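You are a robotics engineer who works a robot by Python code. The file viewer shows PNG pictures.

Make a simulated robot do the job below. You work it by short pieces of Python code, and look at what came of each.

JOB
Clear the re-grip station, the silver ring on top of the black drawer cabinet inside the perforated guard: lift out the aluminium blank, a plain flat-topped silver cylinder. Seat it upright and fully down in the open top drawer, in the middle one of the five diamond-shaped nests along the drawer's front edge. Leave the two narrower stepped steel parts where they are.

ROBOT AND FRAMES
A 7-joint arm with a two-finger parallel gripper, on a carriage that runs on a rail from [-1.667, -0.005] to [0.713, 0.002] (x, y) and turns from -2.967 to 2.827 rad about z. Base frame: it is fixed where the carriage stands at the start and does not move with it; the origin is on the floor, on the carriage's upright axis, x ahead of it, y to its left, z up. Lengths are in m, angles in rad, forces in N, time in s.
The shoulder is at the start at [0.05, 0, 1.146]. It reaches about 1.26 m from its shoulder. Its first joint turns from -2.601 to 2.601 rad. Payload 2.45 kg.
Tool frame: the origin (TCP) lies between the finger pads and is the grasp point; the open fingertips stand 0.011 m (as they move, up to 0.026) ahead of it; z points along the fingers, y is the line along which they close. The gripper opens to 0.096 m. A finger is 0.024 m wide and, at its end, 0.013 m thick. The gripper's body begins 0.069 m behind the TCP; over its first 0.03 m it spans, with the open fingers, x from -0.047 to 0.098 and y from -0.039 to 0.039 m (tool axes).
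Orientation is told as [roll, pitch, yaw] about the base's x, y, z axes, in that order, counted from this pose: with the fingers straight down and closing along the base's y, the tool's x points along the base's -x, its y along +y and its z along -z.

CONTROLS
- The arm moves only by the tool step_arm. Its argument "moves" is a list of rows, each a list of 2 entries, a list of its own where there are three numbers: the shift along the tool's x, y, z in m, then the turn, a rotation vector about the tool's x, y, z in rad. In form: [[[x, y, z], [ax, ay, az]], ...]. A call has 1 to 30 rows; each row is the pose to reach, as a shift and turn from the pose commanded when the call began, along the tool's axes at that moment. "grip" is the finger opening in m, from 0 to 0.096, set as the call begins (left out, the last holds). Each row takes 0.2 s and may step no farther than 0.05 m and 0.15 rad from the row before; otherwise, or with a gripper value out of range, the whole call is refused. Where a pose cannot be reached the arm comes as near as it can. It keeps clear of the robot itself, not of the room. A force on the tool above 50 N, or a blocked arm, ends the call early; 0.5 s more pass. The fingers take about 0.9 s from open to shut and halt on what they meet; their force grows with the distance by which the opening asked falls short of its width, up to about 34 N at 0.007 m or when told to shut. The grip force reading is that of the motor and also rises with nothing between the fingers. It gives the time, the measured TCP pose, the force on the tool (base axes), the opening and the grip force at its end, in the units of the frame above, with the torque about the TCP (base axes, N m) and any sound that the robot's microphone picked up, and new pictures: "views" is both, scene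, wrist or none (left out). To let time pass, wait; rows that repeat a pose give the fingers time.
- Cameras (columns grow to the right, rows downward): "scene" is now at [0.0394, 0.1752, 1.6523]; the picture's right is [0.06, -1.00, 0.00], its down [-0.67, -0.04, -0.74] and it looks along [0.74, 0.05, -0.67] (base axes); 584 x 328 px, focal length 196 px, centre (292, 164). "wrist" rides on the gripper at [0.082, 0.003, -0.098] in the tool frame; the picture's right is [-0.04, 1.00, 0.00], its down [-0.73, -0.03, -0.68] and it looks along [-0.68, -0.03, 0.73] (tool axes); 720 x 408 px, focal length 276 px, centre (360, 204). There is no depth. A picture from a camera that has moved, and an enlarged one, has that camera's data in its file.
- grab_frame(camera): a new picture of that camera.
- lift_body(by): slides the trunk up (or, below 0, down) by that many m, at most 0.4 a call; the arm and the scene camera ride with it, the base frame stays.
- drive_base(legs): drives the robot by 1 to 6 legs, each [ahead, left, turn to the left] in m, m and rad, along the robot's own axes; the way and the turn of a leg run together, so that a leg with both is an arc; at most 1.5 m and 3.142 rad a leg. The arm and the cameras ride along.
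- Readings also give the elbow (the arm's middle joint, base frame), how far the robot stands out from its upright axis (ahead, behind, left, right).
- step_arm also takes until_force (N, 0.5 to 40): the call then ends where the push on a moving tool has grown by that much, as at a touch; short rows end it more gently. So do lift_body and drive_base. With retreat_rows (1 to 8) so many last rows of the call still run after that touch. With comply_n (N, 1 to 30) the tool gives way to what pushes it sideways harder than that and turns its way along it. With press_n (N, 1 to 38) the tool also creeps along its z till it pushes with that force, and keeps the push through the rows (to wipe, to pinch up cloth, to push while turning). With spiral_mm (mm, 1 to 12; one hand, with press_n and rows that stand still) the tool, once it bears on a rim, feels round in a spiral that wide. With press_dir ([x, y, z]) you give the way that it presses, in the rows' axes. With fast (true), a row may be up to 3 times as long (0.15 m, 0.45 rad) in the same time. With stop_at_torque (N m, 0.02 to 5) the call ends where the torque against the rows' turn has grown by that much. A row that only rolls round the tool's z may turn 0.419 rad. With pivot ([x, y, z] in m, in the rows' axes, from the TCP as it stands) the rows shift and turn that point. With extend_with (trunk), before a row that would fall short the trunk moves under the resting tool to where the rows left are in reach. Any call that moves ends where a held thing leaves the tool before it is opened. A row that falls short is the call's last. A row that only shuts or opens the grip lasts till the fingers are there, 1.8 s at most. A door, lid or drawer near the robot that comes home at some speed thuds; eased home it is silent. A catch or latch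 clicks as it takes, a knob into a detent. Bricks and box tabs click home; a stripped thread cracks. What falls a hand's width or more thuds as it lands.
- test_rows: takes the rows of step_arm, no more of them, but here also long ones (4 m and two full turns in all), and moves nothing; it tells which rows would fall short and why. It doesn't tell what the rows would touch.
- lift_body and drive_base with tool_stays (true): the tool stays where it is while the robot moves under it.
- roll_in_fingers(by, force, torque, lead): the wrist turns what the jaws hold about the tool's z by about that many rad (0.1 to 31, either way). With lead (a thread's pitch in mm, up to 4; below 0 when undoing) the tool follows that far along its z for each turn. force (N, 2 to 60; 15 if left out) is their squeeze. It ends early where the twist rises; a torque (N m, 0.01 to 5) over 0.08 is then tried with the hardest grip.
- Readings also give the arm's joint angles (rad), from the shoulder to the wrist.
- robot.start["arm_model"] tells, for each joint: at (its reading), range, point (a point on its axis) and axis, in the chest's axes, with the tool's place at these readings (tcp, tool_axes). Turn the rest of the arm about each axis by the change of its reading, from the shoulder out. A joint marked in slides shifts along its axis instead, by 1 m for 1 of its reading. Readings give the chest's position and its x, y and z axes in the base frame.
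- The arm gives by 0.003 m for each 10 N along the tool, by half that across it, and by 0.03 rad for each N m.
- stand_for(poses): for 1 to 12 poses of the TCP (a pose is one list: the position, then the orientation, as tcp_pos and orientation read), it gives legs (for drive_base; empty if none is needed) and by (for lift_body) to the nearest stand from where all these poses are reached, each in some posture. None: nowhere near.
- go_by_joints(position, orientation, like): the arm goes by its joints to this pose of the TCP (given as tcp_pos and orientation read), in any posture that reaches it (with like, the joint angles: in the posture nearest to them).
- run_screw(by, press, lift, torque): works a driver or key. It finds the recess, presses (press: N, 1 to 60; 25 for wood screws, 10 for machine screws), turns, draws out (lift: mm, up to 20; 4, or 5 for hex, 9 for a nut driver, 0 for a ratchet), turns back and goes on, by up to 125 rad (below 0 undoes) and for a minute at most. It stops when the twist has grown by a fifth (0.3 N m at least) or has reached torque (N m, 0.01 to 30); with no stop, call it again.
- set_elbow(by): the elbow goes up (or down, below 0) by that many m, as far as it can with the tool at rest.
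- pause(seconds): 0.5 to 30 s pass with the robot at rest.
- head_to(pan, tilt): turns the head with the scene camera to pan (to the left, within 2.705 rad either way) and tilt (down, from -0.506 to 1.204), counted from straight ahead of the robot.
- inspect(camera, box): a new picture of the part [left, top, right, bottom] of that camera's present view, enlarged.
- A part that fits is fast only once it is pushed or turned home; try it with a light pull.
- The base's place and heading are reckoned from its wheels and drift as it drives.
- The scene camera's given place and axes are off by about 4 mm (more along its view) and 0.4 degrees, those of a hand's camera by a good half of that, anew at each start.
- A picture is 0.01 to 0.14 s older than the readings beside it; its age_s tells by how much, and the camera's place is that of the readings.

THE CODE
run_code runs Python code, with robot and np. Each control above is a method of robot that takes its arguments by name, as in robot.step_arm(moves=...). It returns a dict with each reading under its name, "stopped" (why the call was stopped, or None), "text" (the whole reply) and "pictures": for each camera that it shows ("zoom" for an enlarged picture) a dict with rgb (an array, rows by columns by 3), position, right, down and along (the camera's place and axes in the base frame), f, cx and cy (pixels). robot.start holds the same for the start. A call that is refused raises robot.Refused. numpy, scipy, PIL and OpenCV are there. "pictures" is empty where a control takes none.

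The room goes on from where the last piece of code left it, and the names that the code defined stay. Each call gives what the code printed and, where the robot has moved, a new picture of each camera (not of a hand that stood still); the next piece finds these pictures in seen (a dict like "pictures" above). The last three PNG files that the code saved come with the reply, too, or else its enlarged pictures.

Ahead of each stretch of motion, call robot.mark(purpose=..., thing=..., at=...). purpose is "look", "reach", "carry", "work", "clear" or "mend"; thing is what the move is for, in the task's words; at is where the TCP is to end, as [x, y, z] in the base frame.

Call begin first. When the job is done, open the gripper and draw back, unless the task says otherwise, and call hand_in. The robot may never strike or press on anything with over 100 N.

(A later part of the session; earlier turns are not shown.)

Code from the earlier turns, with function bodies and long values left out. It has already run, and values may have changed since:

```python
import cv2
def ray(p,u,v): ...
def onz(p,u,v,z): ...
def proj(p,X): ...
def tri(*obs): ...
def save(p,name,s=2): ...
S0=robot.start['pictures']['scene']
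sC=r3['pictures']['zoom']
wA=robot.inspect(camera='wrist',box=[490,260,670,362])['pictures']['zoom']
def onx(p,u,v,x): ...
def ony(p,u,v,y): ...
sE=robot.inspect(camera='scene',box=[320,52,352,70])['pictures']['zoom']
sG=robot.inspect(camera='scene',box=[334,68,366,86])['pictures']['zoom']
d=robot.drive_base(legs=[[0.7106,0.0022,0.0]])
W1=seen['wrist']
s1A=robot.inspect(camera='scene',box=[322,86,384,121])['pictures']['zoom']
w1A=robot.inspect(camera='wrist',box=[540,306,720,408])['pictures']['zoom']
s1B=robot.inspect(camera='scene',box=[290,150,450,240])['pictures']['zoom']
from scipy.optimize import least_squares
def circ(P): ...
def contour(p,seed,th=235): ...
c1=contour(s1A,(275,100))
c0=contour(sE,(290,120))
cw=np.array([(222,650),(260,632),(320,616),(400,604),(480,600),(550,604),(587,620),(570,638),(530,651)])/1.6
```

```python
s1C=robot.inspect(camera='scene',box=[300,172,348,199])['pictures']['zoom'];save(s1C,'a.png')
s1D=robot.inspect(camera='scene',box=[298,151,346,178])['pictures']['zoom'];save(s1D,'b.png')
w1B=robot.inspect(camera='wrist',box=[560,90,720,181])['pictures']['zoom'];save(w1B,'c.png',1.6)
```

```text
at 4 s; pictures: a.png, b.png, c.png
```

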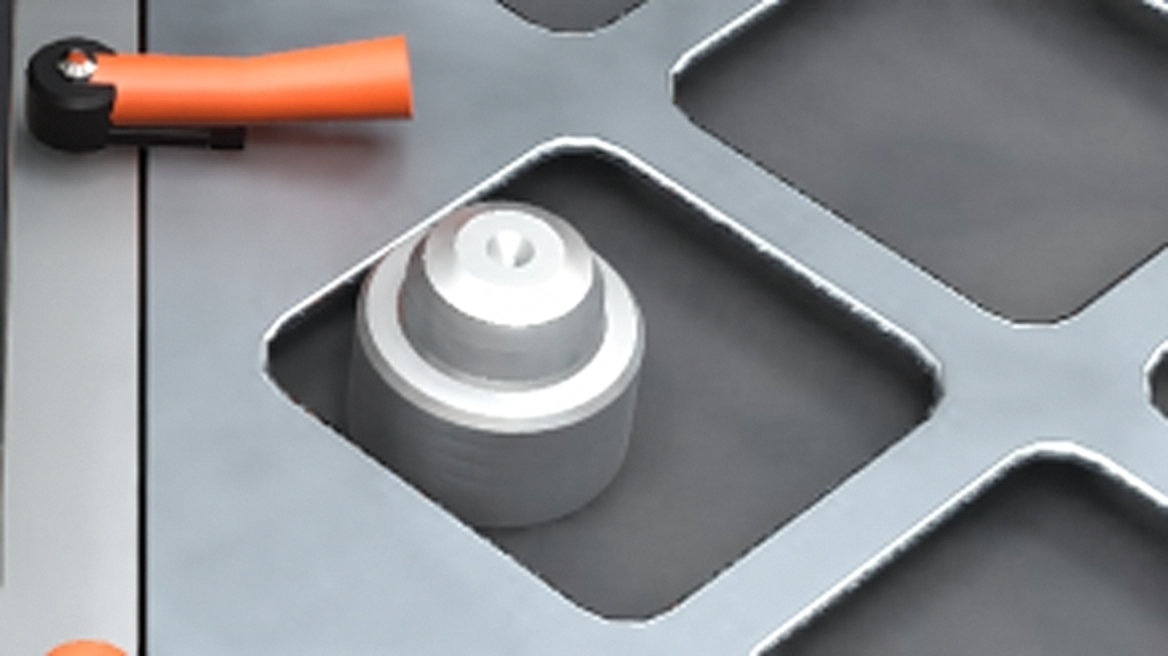

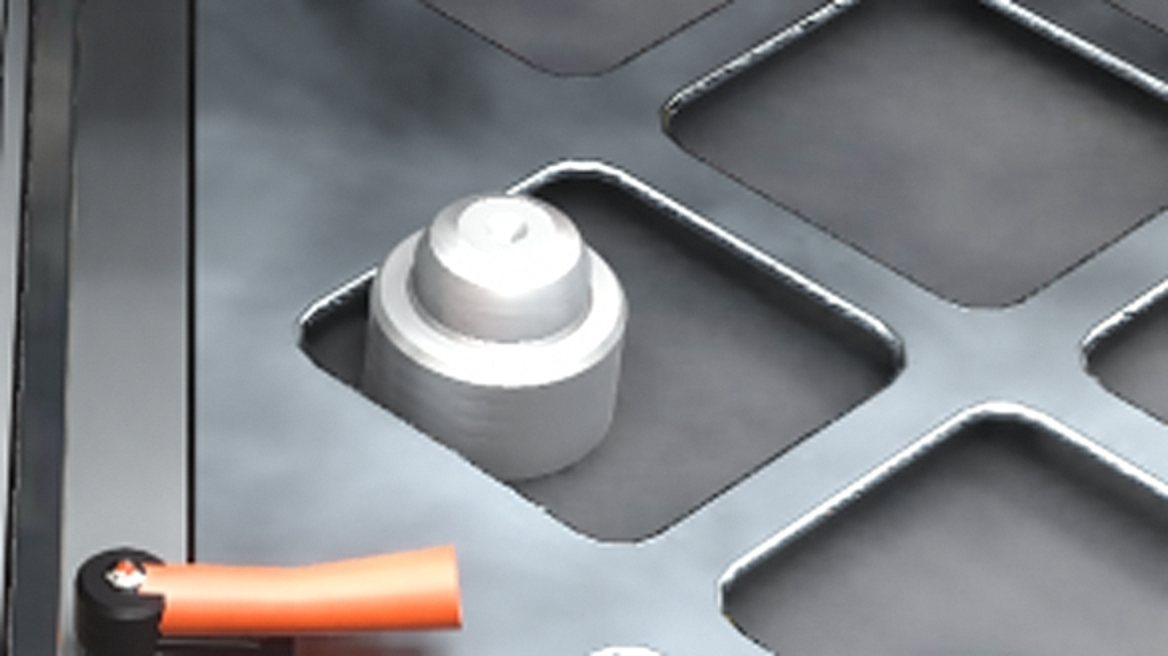

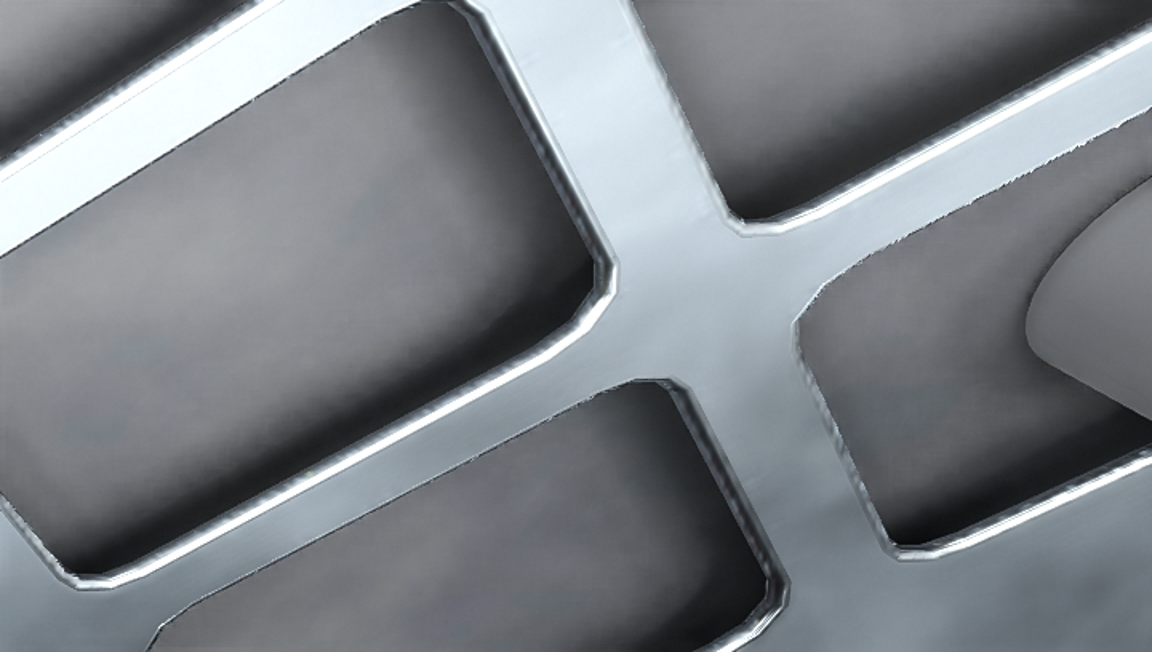

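```python
print('top',tri((s1C,509/2,248/2),(sC,290/2,293/2)),tri((s1C,509/2,248/2),(wA,355/1.6,537/1.6)))
print('top2',tri((s1D,506/2,230/2),(sC,281/2,197/2)))
fa=np.array([(475,525),(515,527),(560,517),(597,494),(620,463),(630,425)])/2
fb=np.array([(510,480),(545,474),(578,458),(603,434),(615,405)])/2
fw=np.array([(1150,176),(1110,203),(1070,240),(1040,282),(1026,325),(1035,352)])/1.6
for z in (1.01,1.015,1.02,1.025,1.03):
    def cf(P,c0,R=0.0245):
        P=np.array(P)[:,:2];s=least_squares(lambda c:np.linalg.norm(P-c,axis=1)-R,c0);return s.x
    print(z,cf([onz(s1C,u,v,z) for u,v in fa],[1.31,0.1]),cf([onz(s1D,u,v,z) for u,v in fb],[1.46,0.1]),cf([onz(w1B,u,v,z) for u,v in fw],[1.46,0.13]))
print(np.linalg.norm(onz(s1C,356/2,320/2,1.047)-onz(s1C,646/2,330/2,1.047)))
print('plate',tri((s1D,905/2,352/2),(w1B,797/1.6,320/1.6)),tri((s1D,1080/2,352/2),(w1B,620/1.6,275/1.6)),tri((s1D,660/2,118/2),(w1B,790/1.6,590/1.6)))
P=[onz(s1C,u/2,v/2,1.039) for u,v in [(320,417),(560,594),(660,185),(880,322),(700,598),(900,434),(310,303),(500,172)]]
def dl(a,b,c):
    t=(b-a)/np.linalg.norm(b-a);return np.linalg.norm(np.cross(t,c-a))
print(dl(P[0],P[1],P[2]),dl(P[0],P[1],P[3]),dl(P[4],P[5],P[6]),dl(P[4],P[5],P[7]))
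```

```text
top (array([1.2974, 0.0943, 1.0667]), [array([-4.7,  0.3]), array([ 1.4, -0.2])]) (array([1.2972, 0.0924, 1.0683]), [array([ 1.8, -2.3]), array([ 0.8, -1.3])])
top2 (array([1.4349, 0.0964, 1.0641]), [array([-3. ,  0.2]), array([ 0.9, -0.1])])
1.01 [1.3096 0.0903] [1.4482 0.0933] [1.4378 0.1193]
1.015 [1.3054 0.0911] [1.4429 0.0941] [1.435  0.1127]
1.02 [1.3012 0.092 ] [1.4377 0.0949] [1.4321 0.1061]
1.025 [1.297  0.0928] [1.4324 0.0957] [1.4292 0.0995]
1.03 [1.2928 0.0936] [1.4271 0.0965] [1.4263 0.0929]
0.04893313043866871
plate (array([1.4308, 0.018 , 1.0417]), [array([-0.3, -1.3]), array([-0.6, -1.8])]) (array([ 1.4246, -0.0148,  1.0436]), [array([2.4, 9.6]), array([ 4.8, 13.3])]) (array([1.492 , 0.0599, 1.0424]), [array([1. , 7.4]), array([3.4, 9.5])])
0.0836714363271644 0.08553565341202024 0.08673742600965458 0.08558371434214956
at 4 s; pictures: none, as the robot has not moved
```

```python
from scipy.spatial.transform import Rotation as Rot
R0=np.diag([-1.,1,-1])
def Rof(o): return Rot.from_euler('xyz',o).as_matrix()@R0
def rows_for(st,pts,ori=(0,0,0)):
    p=np.array(st['tcp_pos']);R=Rof(st['orientation'])
    rv=np.zeros(3) if ori is None else Rot.from_matrix(R.T@Rof(ori)).as_rotvec()
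    n=len(pts)
    return [[(R.T@(np.array(q)-p)).tolist(),(rv*(i+1)/n).tolist()] for i,q in enumerate(pts)]
def ease(n): 
    t=np.arange(1,n+1)/n; return t*t*(3-2*t)
st=d
p0=np.array(st['tcp_pos']);p1=np.array([1.693,-0.056,1.30])
pts=[]
for s in ease(16):
    q=p0+(p1-p0)*s; q[2]=p0[2]+(p1[2]-p0[2])*np.sin(min(1,s/0.85)*np.pi/2); pts.append(q)
rows=rows_for(st,pts)
print(np.max(np.linalg.norm(np.diff(np.array(pts),axis=0),axis=1)))
print(robot.test_rows(moves=rows_for(st,pts+[[1.694,-0.056,1.258],[1.70,-0.056,1.258],[1.70,-0.056,1.30]]))['text'])
```

```text
0.043921109148789654
every row is in reach
at 4 s; pictures: scene, wrist
```

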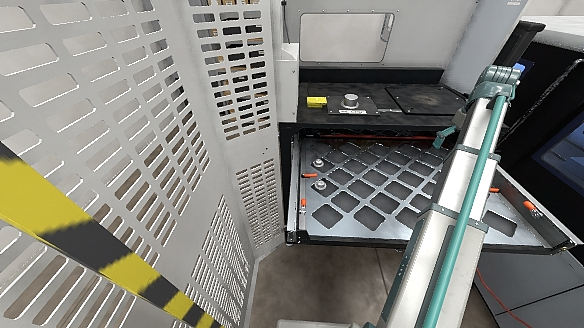

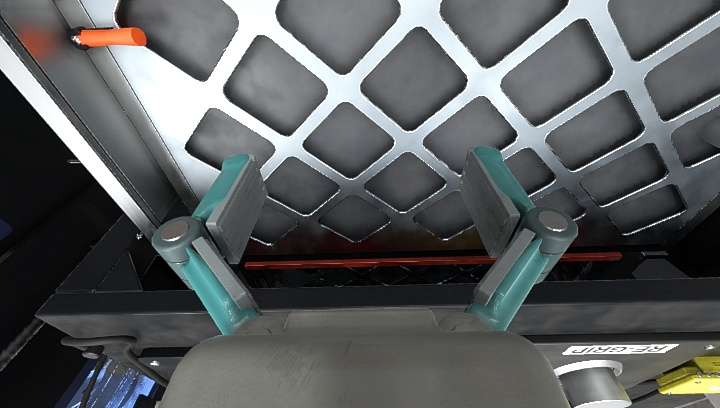

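```python
robot.mark(purpose='reach',thing='aluminium blank in the re-grip station',at=[1.694,-0.056,1.259])
st=robot.step_arm(moves=rows,grip=0.096)
print(st['text'])
w2A=robot.inspect(camera='wrist',box=[200,60,520,241])['pictures']['zoom'];save(w2A,'a.png',1.6)
s2A=robot.inspect(camera='scene',box=[310,70,400,121])['pictures']['zoom'];save(s2A,'b.png')
```

```text
time: 7.7
tcp_pos: [1.6933, -0.055, 1.3007]
orientation: [0.001, 0.001, -0.003]
ft_force: [-0.5, 0.3, 0.1]
wrist_torque: [0.0, -0.01, -0.02]
width: 0.096
grasp_force: 0.1
joint angles: [0.058, 1.948, 0.272, 0.272, 0.0, -1.948, -0.058]
elbow: [1.6007, -0.0494, 1.48]
joints allow a turn about the tool's z of: [2.967, -2.793]
trunk travel left (down, up): [-0.651, 0.059]
robot x, y, heading: [0.7102, -0.0006, -0.003]
stands out: [1.03, 2.588, 0.305, 0.219]
chest position: [0.711, 0.0032, 1.1461]
chest axes: [[1.0, -0.0031, 0.0], [0.0031, 1.0, 0.0], [0.0, 0.0, 1.0]]
head pan, tilt: [0.063, 0.731]
at 8 s; pictures: scene, wrist, a.png, b.png
```

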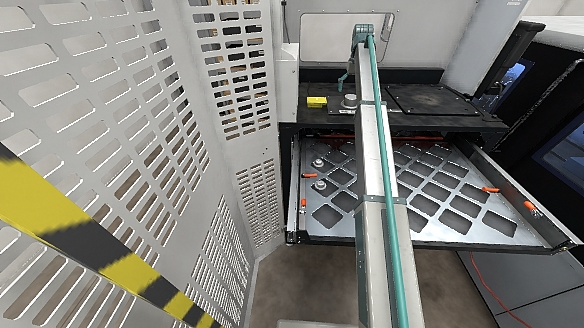

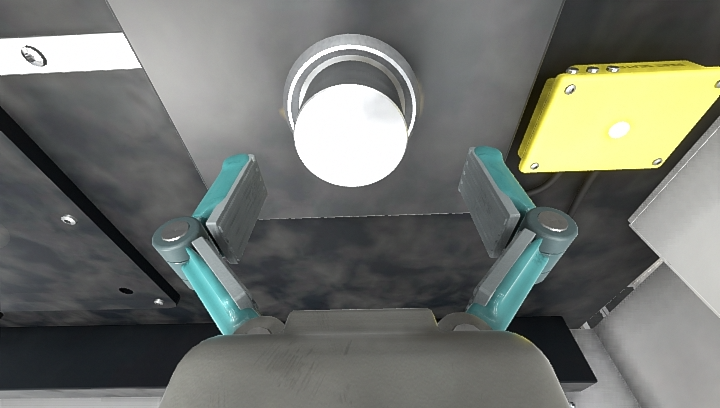

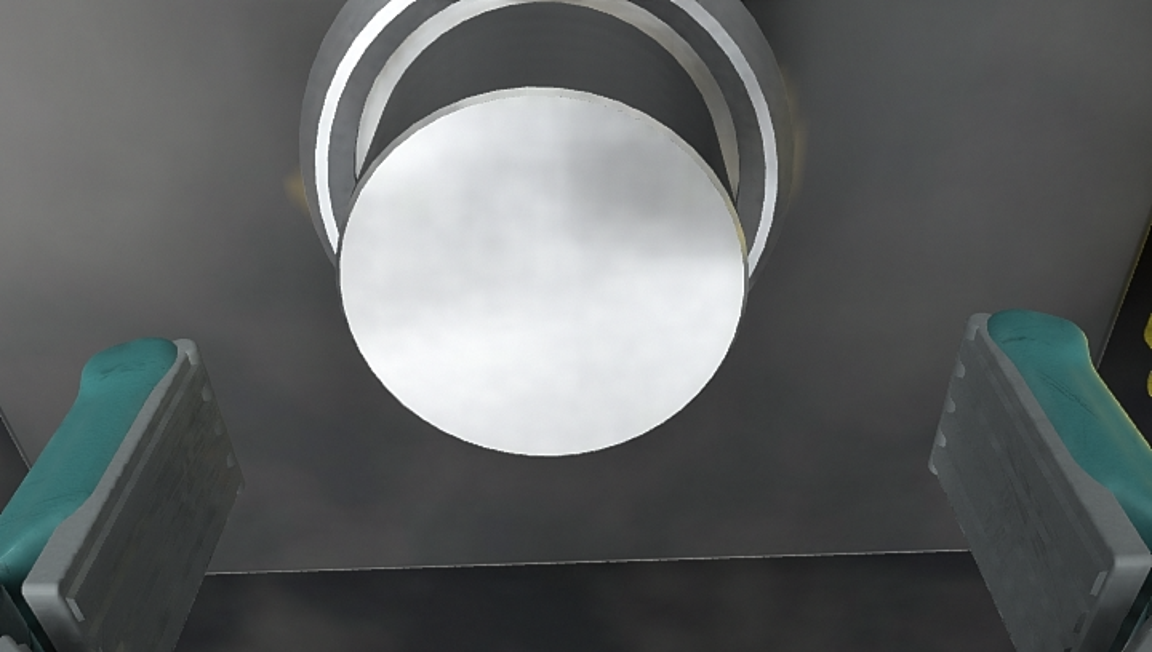

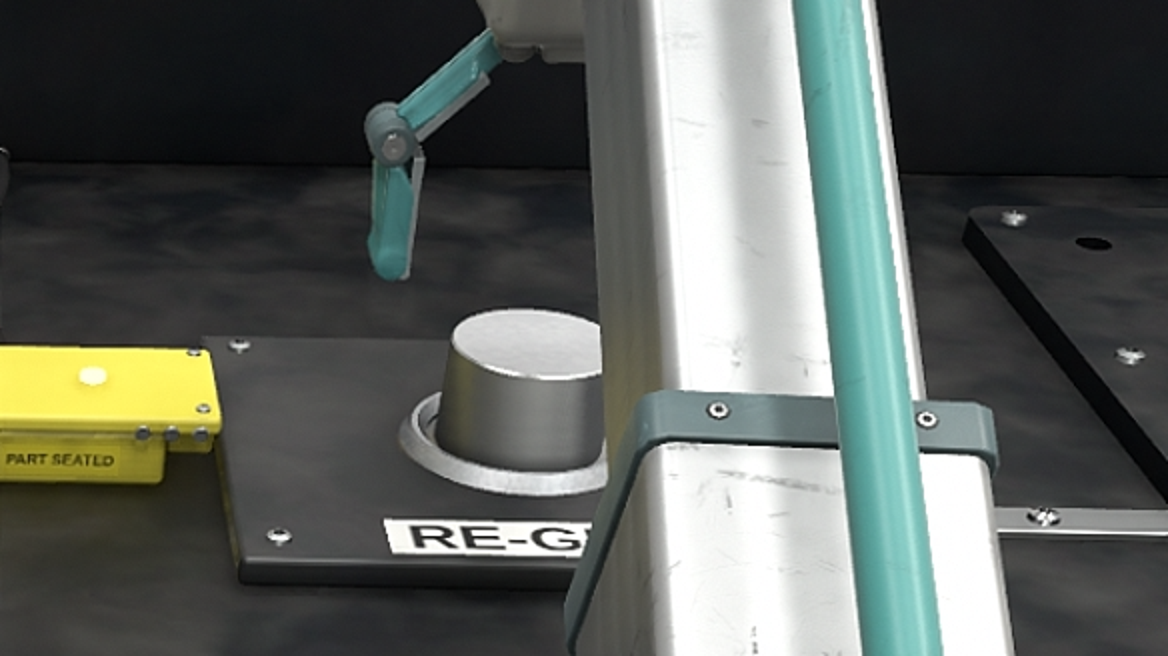

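```python
W2=seen['wrist'];S2=seen['scene']
c2=contour(w2A,(340,190),th=140)
bot=np.array([(372,157),(390,105),(430,55),(480,17),(545,2),(610,16),(665,52),(710,112),(730,185)])/1.6
for z in (1.252,1.255,1.258,1.261,1.264):
    print(z,circ([onz(w2A,u,v,z) for u,v in c2]),circ([onz(W2,u,v,z) for u,v in contour(W2,(350,140),th=200)])[:2],circ([onz(s1A,u,v,z) for u,v in c1])[:2])
for z in (1.21,1.215,1.22,1.225):
    print(z,circ([onz(w2A,u,v,z) for u,v in bot]))
# fingertip corners for a check of the camera
for u,v in [(192,340),(243,485),(972,315),(930,468)]:
    print(onz(w2A,u/1.6,v/1.6,st['tcp_pos'][2]-0.011)-st['tcp_pos'])
print(tri((s2A,203/2,408/2),(W2,570,89.5)),tri((s2A,93/2,376/2),(W2,619.5,129.5)),tri((s2A,392/2,147/2),(W2,554,222)))
```

```text
1.252 (array([ 1.6952, -0.0592]), np.float64(0.033386328819036755), np.float64(0.0003455756745302572)) (array([ 1.6952, -0.0593]), np.float64(0.03332436638655041)) (array([ 1.7081, -0.0593]), np.float64(0.03160804770816355))
1.255 (array([ 1.6935, -0.059 ]), np.float64(0.03269842369227966), np.float64(0.000338455296620974)) (array([ 1.6935, -0.0591]), np.float64(0.032637737958240896)) (array([ 1.7009, -0.0575]), np.float64(0.03137116501230462))
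1.258 (array([ 1.6917, -0.0588]), np.float64(0.032010518565468396), np.float64(0.0003313349187116957)) (array([ 1.6918, -0.0589]), np.float64(0.03195110952997688)) (array([ 1.6937, -0.0557]), np.float64(0.031134282316530752))
1.261 (array([ 1.69  , -0.0587]), np.float64(0.03132261343873318), np.float64(0.0003242145408024297)) (array([ 1.69  , -0.0587]), np.float64(0.03126448110166889)) (array([ 1.6865, -0.0539]), np.float64(0.030897399620740913))
1.264 (array([ 1.6882, -0.0585]), np.float64(0.030634708311978585), np.float64(0.0003170941628931487)) (array([ 1.6883, -0.0585]), np.float64(0.03057785267342547)) (array([ 1.6793, -0.0522]), np.float64(0.0306605169248914))
1.21 (array([ 1.6973, -0.0588]), np.float64(0.03483784777452034), np.float64(0.0004673560593649458))
1.215 (array([ 1.6949, -0.0585]), np.float64(0.03390933370804535), np.float64(0.0004548998744136046))
1.22 (array([ 1.6926, -0.0583]), np.float64(0.03298081964152029), np.float64(0.0004424436894626971))
1.225 (array([ 1.6903, -0.0581]), np.float64(0.03205230557507472), np.float64(0.00042998750451157743))
[-0.0159 -0.0467 -0.011 ]
[ 0.0084 -0.0468 -0.011 ]
[-0.0153  0.0512 -0.011 ]
[ 0.0095  0.0509 -0.011 ]
(array([1.6755, 0.0683, 1.237 ]), [array([0.5, 0.7]), array([1. , 0.6])]) (array([1.7013, 0.1096, 1.2379]), [array([-0.1, -0.2]), array([-0.3, -0.2])]) (array([1.6813, 0.0124, 1.3333]), [array([0. , 0.1]), array([0.1, 0.2])])
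at 8 s; pictures: none, as the robot has not moved
```

```python
g=np.array([1.694,-0.0603,1.2605])
robot.mark(purpose='reach',thing='aluminium blank in the re-grip station',at=g.tolist())
p0=np.array(st['tcp_pos'])
st=robot.step_arm(moves=rows_for(st,[p0+(g-p0)*s for s in ease(5)],ori=None))
print(st['tcp_pos'],st['ft_force'],st['stopped'])
if st['stopped'] is None and np.linalg.norm(st['ft_force'])<3:
    st=robot.step_arm(moves=[[[0,0,0],[0,0,0]]],grip=0.0)
    print(st['text'])
s3A=robot.inspect(camera='scene',box=[322,80,384,115])['pictures']['zoom'];save(s3A,'a.png')
```

```text
[1.6941, -0.0581, 1.259] [0.2, -0.5, -0.6] None
time: 10.4
tcp_pos: [1.6942, -0.0597, 1.2598]
orientation: [-0.001, 0.001, -0.003]
ft_force: [0.1, -0.1, 0.5]
mean force: [-0.12, -0.01, 0.09]
wrist_torque: [0.01, 0.02, 0.02]
width: 0.0637
grasp_force: 33.4
joint angles: [0.063, 1.909, 0.265, 0.265, -0.002, -1.909, -0.063]
elbow: [1.5988, -0.0547, 1.4422]
joints allow a turn about the tool's z of: [2.967, -2.793]
trunk travel left (down, up): [-0.651, 0.059]
robot x, y, heading: [0.7102, -0.0006, -0.003]
stands out: [1.03, 2.588, 0.305, 0.219]
chest position: [0.711, 0.0032, 1.1461]
chest axes: [[1.0, -0.0031, 0.0], [0.0031, 1.0, 0.0], [0.0, 0.0, 1.0]]
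head pan, tilt: [0.063, 0.731]
at 10 s; pictures: scene, wrist, a.png
```

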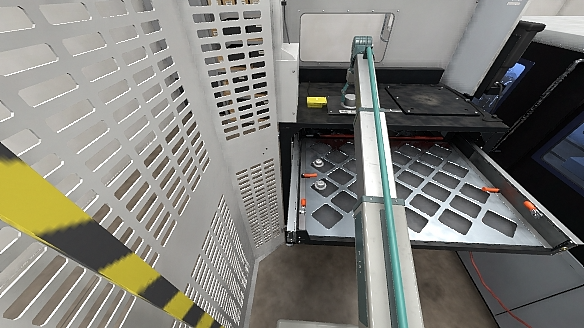

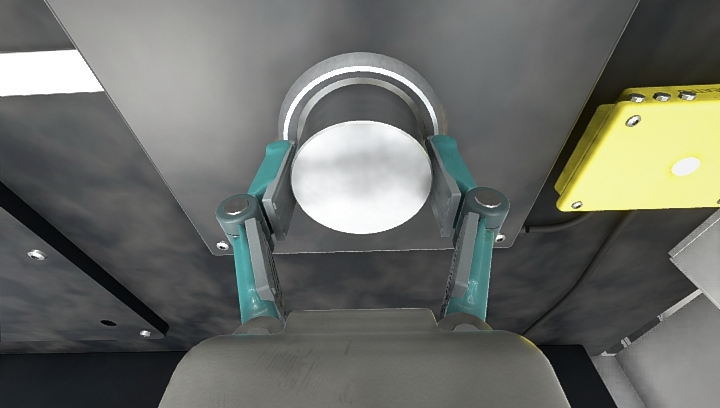

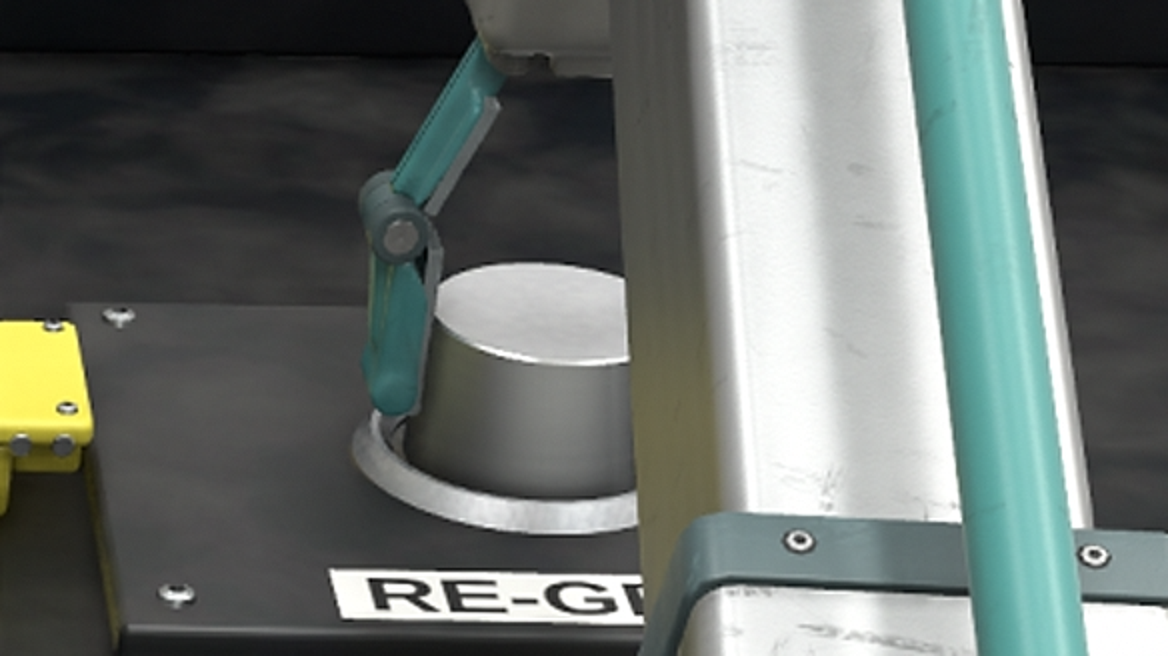

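```python
W3=seen['wrist'];S3=seen['scene']
w3A=robot.inspect(camera='wrist',box=[200,60,520,241])['pictures']['zoom'];save(w3A,'a.png',1.6)
c3=contour(w3A,(360,260),th=130)
for z in (1.255,1.257,1.259,1.261):
    print(z,circ([onz(w3A,u,v,z) for u,v in c3]),circ([onz(w2A,u,v,z) for u,v in c2])[:2])
s3B=robot.inspect(camera='scene',box=[380,100,520,179])['pictures']['zoom'];save(s3B,'b.png')
s3C=robot.inspect(camera='scene',box=[400,185,540,264])['pictures']['zoom'];save(s3C,'c.png')
print('edge',onz(sG,300,98,1.205),onz(S3,330,123.5,1.207),onz(S3,450,126.5,1.207),onz(W1,400,303,1.207))
```

```text
1.255 (array([ 1.6946, -0.0585]), np.float64(0.03334959232791117), np.float64(0.000321373310305733)) (array([ 1.6935, -0.059 ]), np.float64(0.03269842369227966))
1.257 (array([ 1.693 , -0.0585]), np.float64(0.032695678752841975), np.float64(0.0003150718728487574)) (array([ 1.6923, -0.0589]), np.float64(0.03223982027442287))
1.259 (array([ 1.6914, -0.0584]), np.float64(0.0320417651778414), np.float64(0.0003087704353917815)) (array([ 1.6911, -0.0588]), np.float64(0.03178121685656543))
1.261 (array([ 1.6897, -0.0583]), np.float64(0.031387851602758934), np.float64(0.0003024689979348085)) (array([ 1.69  , -0.0587]), np.float64(0.03132261343873318))
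edge [ 1.5216 -0.146   1.205 ] [1.5216 0.0553 1.207 ] [ 1.5269 -0.4589  1.207 ] [ 1.5132 -0.3193  1.207 ]
at 10 s; pictures: a.png, b.png, c.png
```

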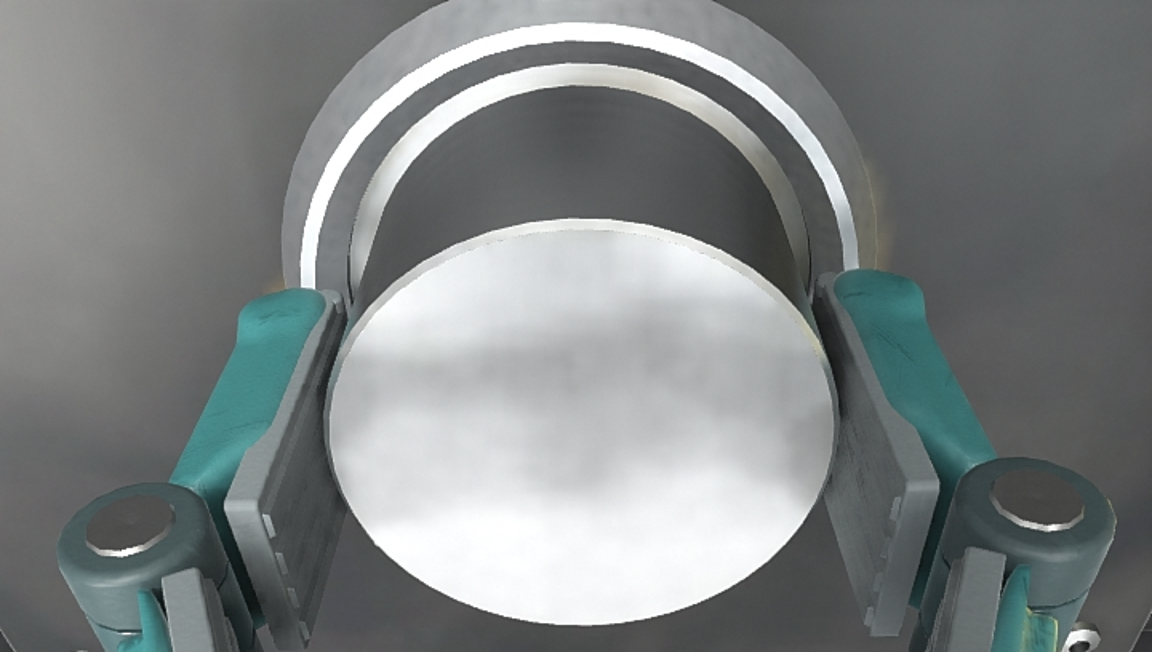

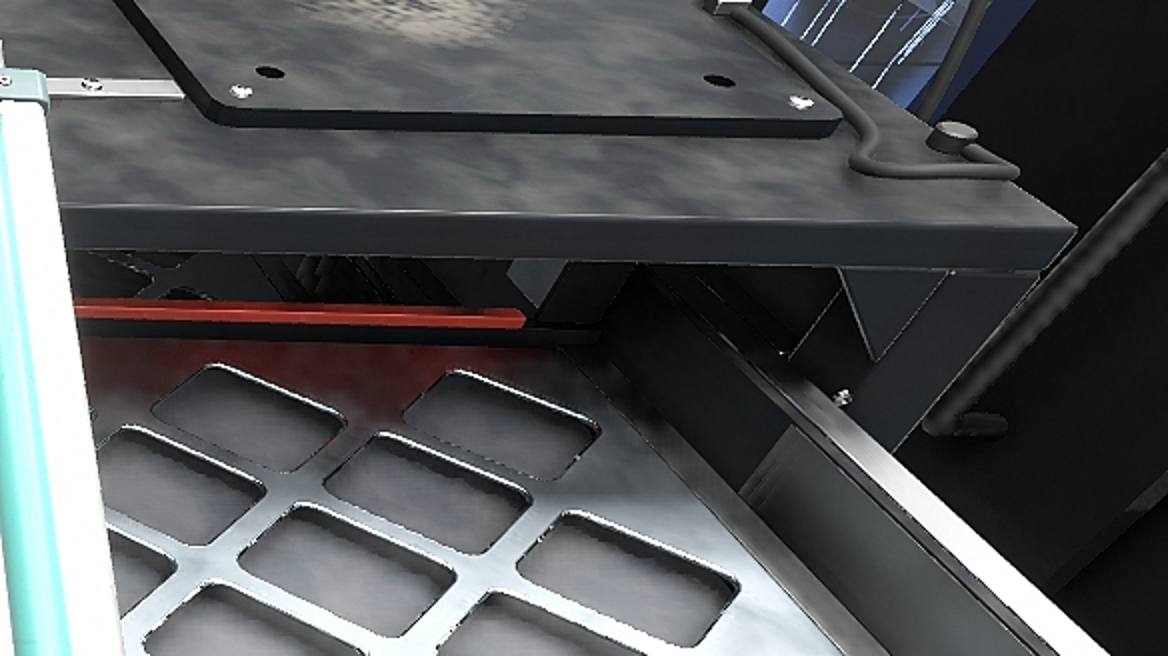

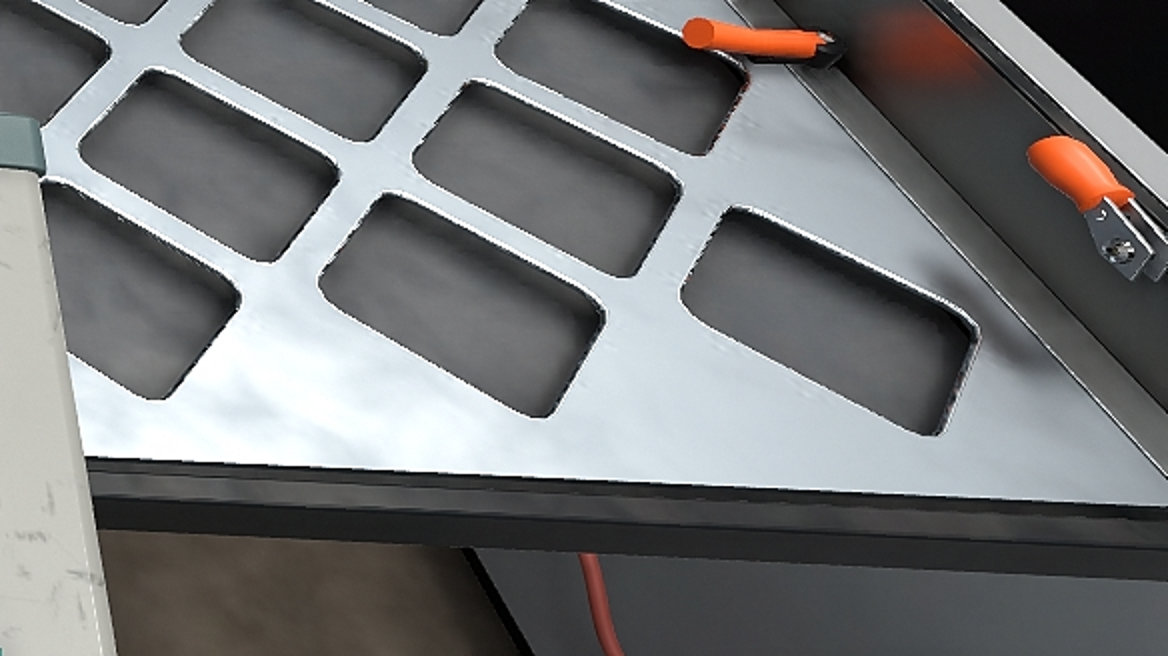

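```python
from scipy.interpolate import PchipInterpolator
def path(wp,n):
    wp=np.array(wp);s=np.r_[0,np.cumsum(np.linalg.norm(np.diff(wp,axis=0),axis=1))]
    return PchipInterpolator(s,wp)(ease(n)*s[-1])
p0=np.array(st['tcp_pos'])
wp=[p0,p0+[0,0,0.018],p0+[-0.012,-0.005,0.035],[1.64,-0.085,1.300],[1.56,-0.125,1.291],[1.48,-0.16,1.270],[1.35,-0.2,1.208],[1.22,-0.222,1.146],[1.164,-0.225,1.10]]
pts=path(wp,26)
rows=rows_for(st,pts,ori=None)
print(np.max(np.linalg.norm(np.diff(pts,axis=0),axis=1)));print(pts[:6])
t=robot.test_rows(moves=rows_for(st,list(pts)+[[1.164,-0.225,1.06],[1.157,-0.222,1.058]],ori=None))['text'];print(t)
if t.startswith('every row'):
    robot.mark(purpose='carry',thing='aluminium blank to the middle front nest of the top drawer',at=[1.164,-0.225,1.065])
    st=robot.step_arm(moves=rows)
    print(st['text'])
    w4A=robot.inspect(camera='wrist',box=[160,0,560,227])['pictures']['zoom'];save(w4A,'a.png',1.6)
```

```text
0.036775124667729815
[[ 1.6942 -0.0597  1.2628]
 [ 1.6942 -0.0597  1.2709]
 [ 1.693  -0.0602  1.2829]
 [ 1.6815 -0.065   1.295 ]
 [ 1.664  -0.0732  1.2985]
 [ 1.6407 -0.0846  1.3   ]]
every row is in reach
time: 13.0
tcp_pos: [1.545, -0.1323, 1.2856]
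orientation: [0.002, 0.001, -0.003]
ft_force: [0.6, -0.5, 0.2]
wrist_torque: [-0.01, 0.03, 0.01]
width: 0.0097
grasp_force: 2.2
joint angles: [0.166, 1.993, 0.206, 0.206, 0.002, -1.993, -0.166]
elbow: [1.4548, -0.1144, 1.4627]
joints allow a turn about the tool's z of: [3.142, -2.793]
trunk travel left (down, up): [-0.651, 0.059]
robot x, y, heading: [0.7103, -0.0006, -0.003]
stands out: [0.881, 2.588, 0.305, 0.219]
chest position: [0.711, 0.0031, 1.1461]
chest axes: [[1.0, -0.0031, 0.0], [0.0031, 1.0, 0.0001], [0.0, -0.0001, 1.0]]
head pan, tilt: [0.063, 0.731]
stopped in row 10: the held thing left the tool; the commanded pose is now the measured one
at 13 s; pictures: scene, wrist, a.png
```

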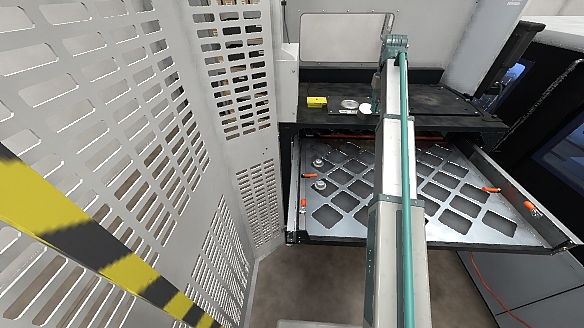

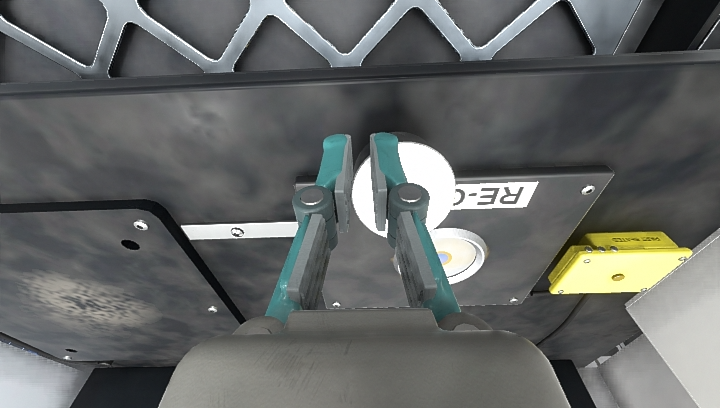

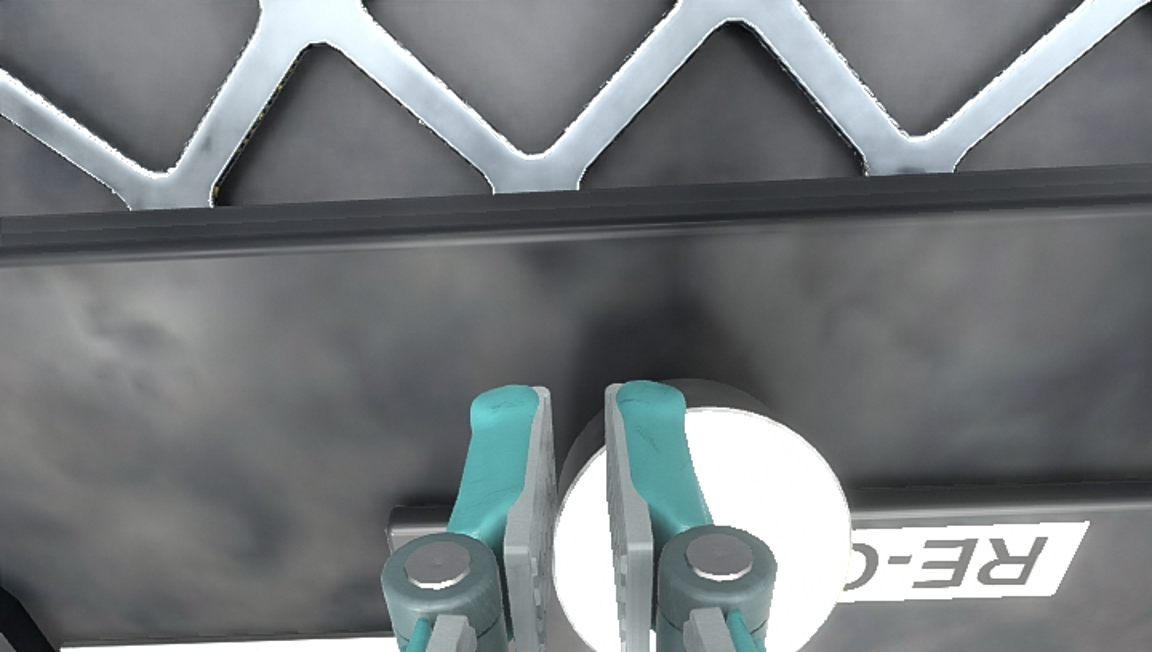

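```python
W4=seen['wrist'];S4=seen['scene']
s4A=robot.inspect(camera='scene',box=[332,90,394,125])['pictures']['zoom'];save(s4A,'a.png')
w4B=robot.inspect(camera='wrist',box=[270,120,570,290])['pictures']['zoom'];save(w4B,'b.png',1.6)
s4B=robot.inspect(camera='scene',box=[348,98,386,119])['pictures']['zoom'];save(s4B,'c.png')
```

```text
at 13 s; pictures: a.png, b.png, c.png
```

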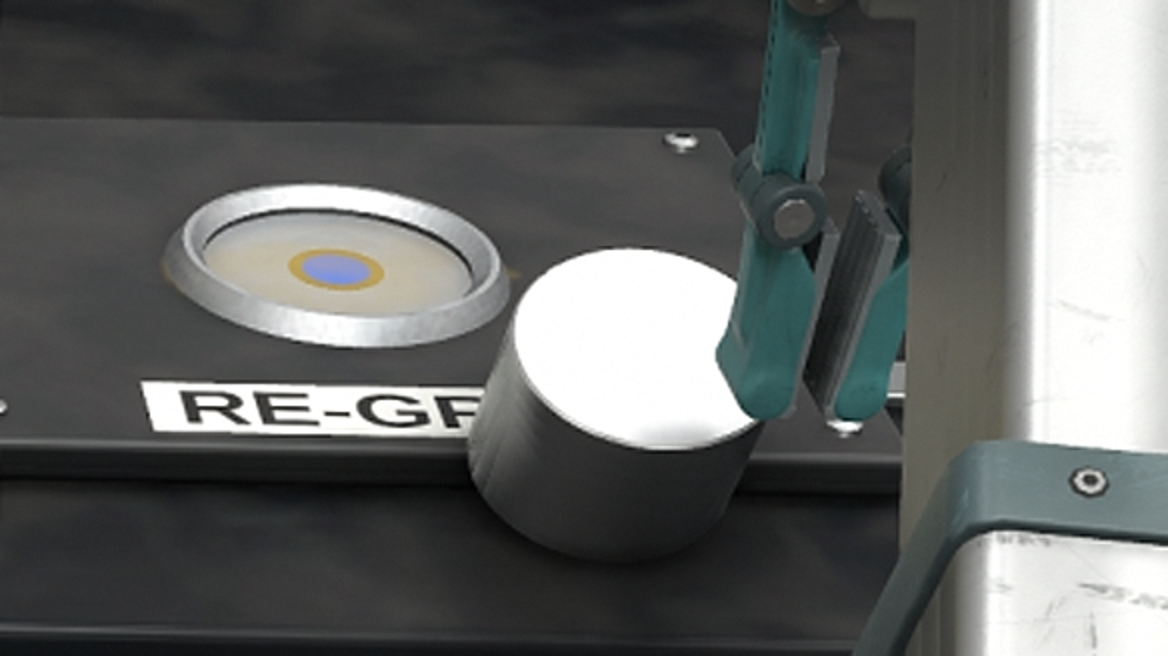

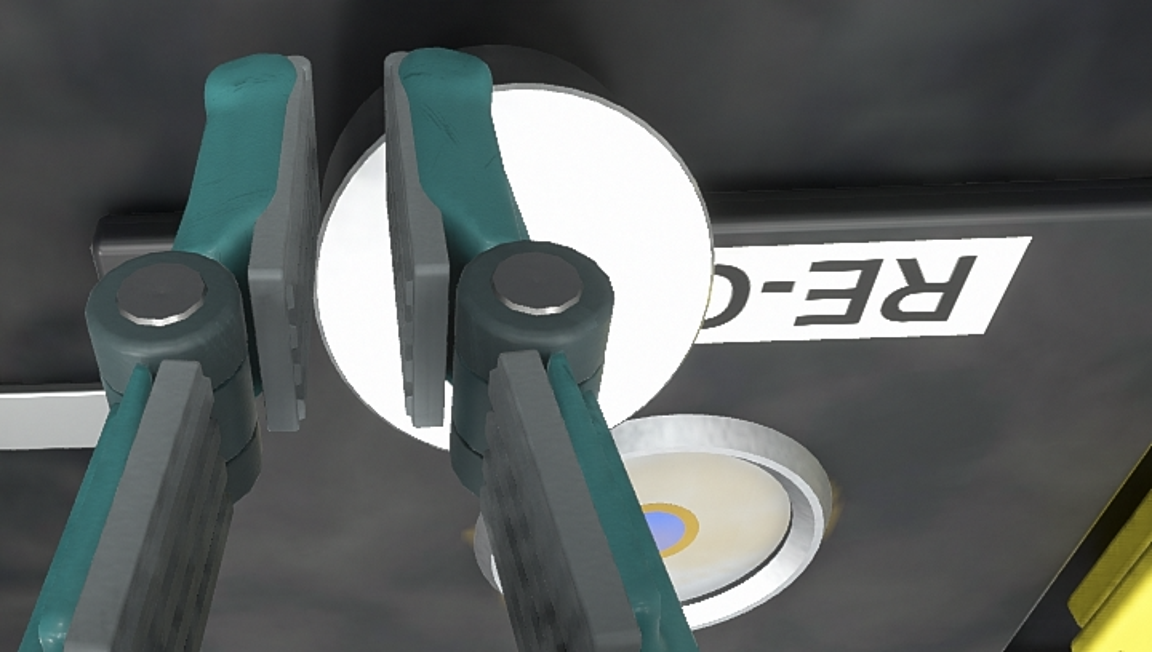

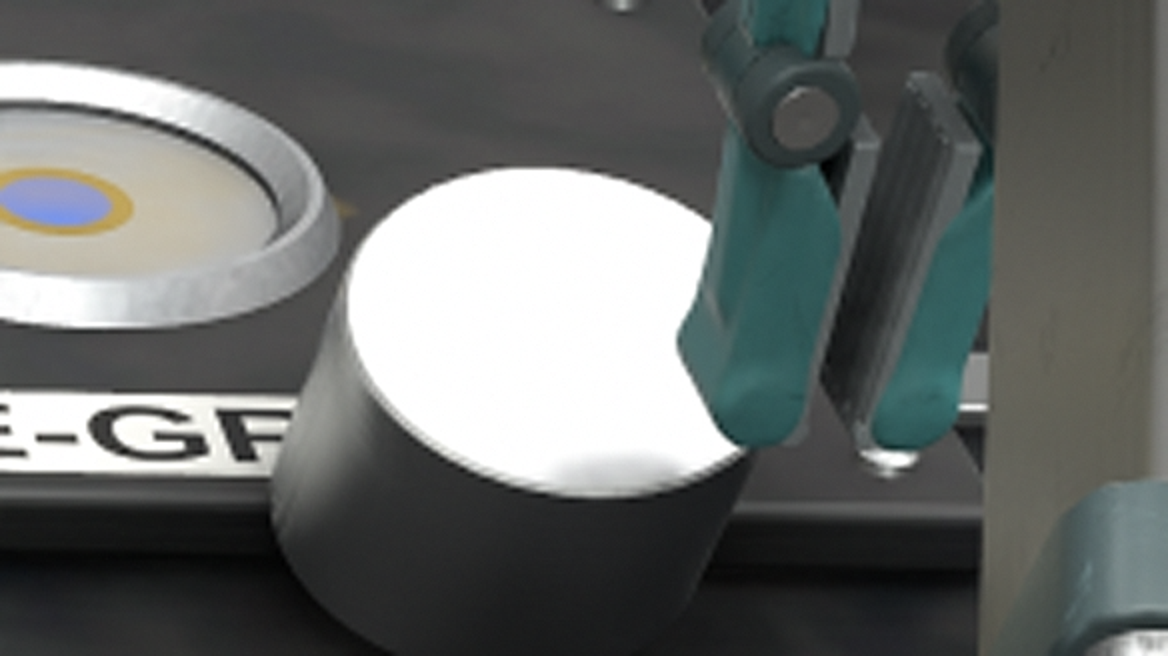

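```python
def axis_of(a,b):
    v=np.array([np.tan(a),np.tan(b),1.]);return v/np.linalg.norm(v)
def rimres(p,uv,C,n,R):
    out=[]
    for u,v in uv:
        o,dd=ray(p,u,v);X=o+dd*((C-o)@n)/(dd@n);out.append(np.linalg.norm(X-C)-R)
    return np.array(out)
wt=np.array([(495,85),(540,83),(600,97),(655,131),(695,185),(714,255),(705,325),(675,375),(625,420),(440,448),(385,422),(340,370),(316,300),(322,225),(350,172),(383,140)])/1.6
wb=np.array([(465,47),(500,44),(550,54),(590,78),(380,88),(345,127),(325,175)])/1.6
stp=np.array([(705,215),(650,188),(590,171),(530,166),(460,175),(400,203),(360,245),(344,295),(358,360),(405,420),(470,468),(540,494),(610,500),(680,490),(735,462)])/2
sb=np.array([(468,450),(482,490),(520,530),(570,556),(620,563),(670,556),(710,533)])/2
def f(x,w=1):
    C=x[:3];n=axis_of(x[3],x[4]);h=x[5];dS=np.array([0,x[6],x[7]])
    return np.r_[rimres(w4B,wt,C,n,0.0322),rimres(w4B,wb,C-n*h,n,0.0322),rimres(s4B,stp,C+dS,n,0.0322),rimres(s4A,sb,C+dS-n*h,n,0.0322),0.1*dS[1:]]
sol=least_squares(f,[1.58,-0.108,1.253,-0.3,0,0.038,0,0]);print(sol.x,np.std(sol.fun),np.degrees(sol.x[3:5]))
# earlier grip: finger tip depth
tcp3=np.array([1.6942,-0.0597,1.2598])
for z in (1.236,1.238,1.24,1.242,1.244):
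    a=onz(w3A,340/1.6,293/1.6,z)-tcp3;b=onz(w3A,818/1.6,275/1.6,z)-tcp3;print(z,a,b,np.linalg.norm(a-b))
for x in (-0.012,-0.015):
    print(onx(w3A,255/1.6,505/1.6,tcp3[0]+x)-tcp3,onx(w3A,920/1.6,483/1.6,tcp3[0]+x)-tcp3,onx(w3A,340/1.6,293/1.6,tcp3[0]+x)-tcp3,onx(w3A,818/1.6,275/1.6,tcp3[0]+x)-tcp3)
print('ring centre',tri((s4A,337/2,269/2),(w4B,652/1.6,531/1.6)))
print('label',tri((s4A,152/2,432/2),(w4B,1032/1.6,236/1.6)), onz(w4B,1032/1.6,236/1.6,1.219),onz(w4B,900/1.6,218/1.6,1.219))
```

```text
[ 1.575  -0.1065  1.2549 -0.3387 -0.0027  0.038   0.0033  0.0012] 0.00027267349283218817 [-19.405   -0.1529]
1.236 [-0.0145 -0.0313 -0.0238] [-0.0144  0.0338 -0.0238] 0.06507256761199655
1.238 [-0.0156 -0.0307 -0.0218] [-0.0156  0.0333 -0.0218] 0.0639969879820462
1.24 [-0.0167 -0.0301 -0.0198] [-0.0167  0.0328 -0.0198] 0.06292140835209585
1.242 [-0.0178 -0.0295 -0.0178] [-0.0178  0.0324 -0.0178] 0.06184582872214549
1.244 [-0.019  -0.0289 -0.0158] [-0.019   0.0319 -0.0158] 0.060770249092195125
[-0.012  -0.0339  0.0168] [-0.012   0.0378  0.0166] [-0.012  -0.0325 -0.0281] [-0.012   0.0349 -0.0281]
[-0.015  -0.0323  0.0202] [-0.015   0.0364  0.02  ] [-0.015  -0.031  -0.0228] [-0.015   0.0336 -0.0228]
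ring centre (array([ 1.6968, -0.0572,  1.2168]), [array([0.4, 1.4]), array([0.9, 1.6])])
label (array([1.5998, 0.0036, 1.2177]), [array([0.6, 1.3]), array([1.4, 1.8])]) [1.598  0.0019 1.219 ] [ 1.5923 -0.0257  1.219 ]
at 13 s; pictures: none, as the robot has not moved
```

```python
th=-0.339
n=np.array([np.sin(th),0,np.cos(th)])
top=np.array([1.578,-0.1078,1.2549])
robot.mark(purpose='mend',thing='aluminium blank that slipped onto the re-grip plate edge',at=(top+0.002*n).tolist())
p0=np.array(st['tcp_pos']);p1=top+0.036*n
st=robot.step_arm(moves=rows_for(st,[p0+(p1-p0)*s for s in ease(7)],ori=(0,th,-0.003)),grip=0.096,views='both')
print(st['text'])
w5A=robot.inspect(camera='wrist',box=[200,40,520,221])['pictures']['zoom'];save(w5A,'a.png',1.6)
```

```text
time: 14.9
tcp_pos: [1.5653, -0.1071, 1.291]
orientation: [-0.005, -0.336, 0.0]
ft_force: [0.0, 0.2, -0.4]
wrist_torque: [-0.04, -0.01, 0.03]
width: 0.0956
grasp_force: 0.0
joint angles: [0.145, 2.011, 0.18, 0.18, 0.045, -1.677, -0.133]
elbow: [1.4051, -0.0901, 1.4518]
joints allow a turn about the tool's z of: [3.142, -2.793]
trunk travel left (down, up): [-0.651, 0.059]
robot x, y, heading: [0.7102, -0.0006, -0.003]
stands out: [0.873, 2.588, 0.305, 0.218]
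chest position: [0.7109, 0.0032, 1.1461]
chest axes: [[1.0, -0.0031, 0.0001], [0.0031, 1.0, 0.0], [-0.0001, 0.0, 1.0]]
head pan, tilt: [0.063, 0.731]
at 15 s; pictures: scene, wrist, a.png
```

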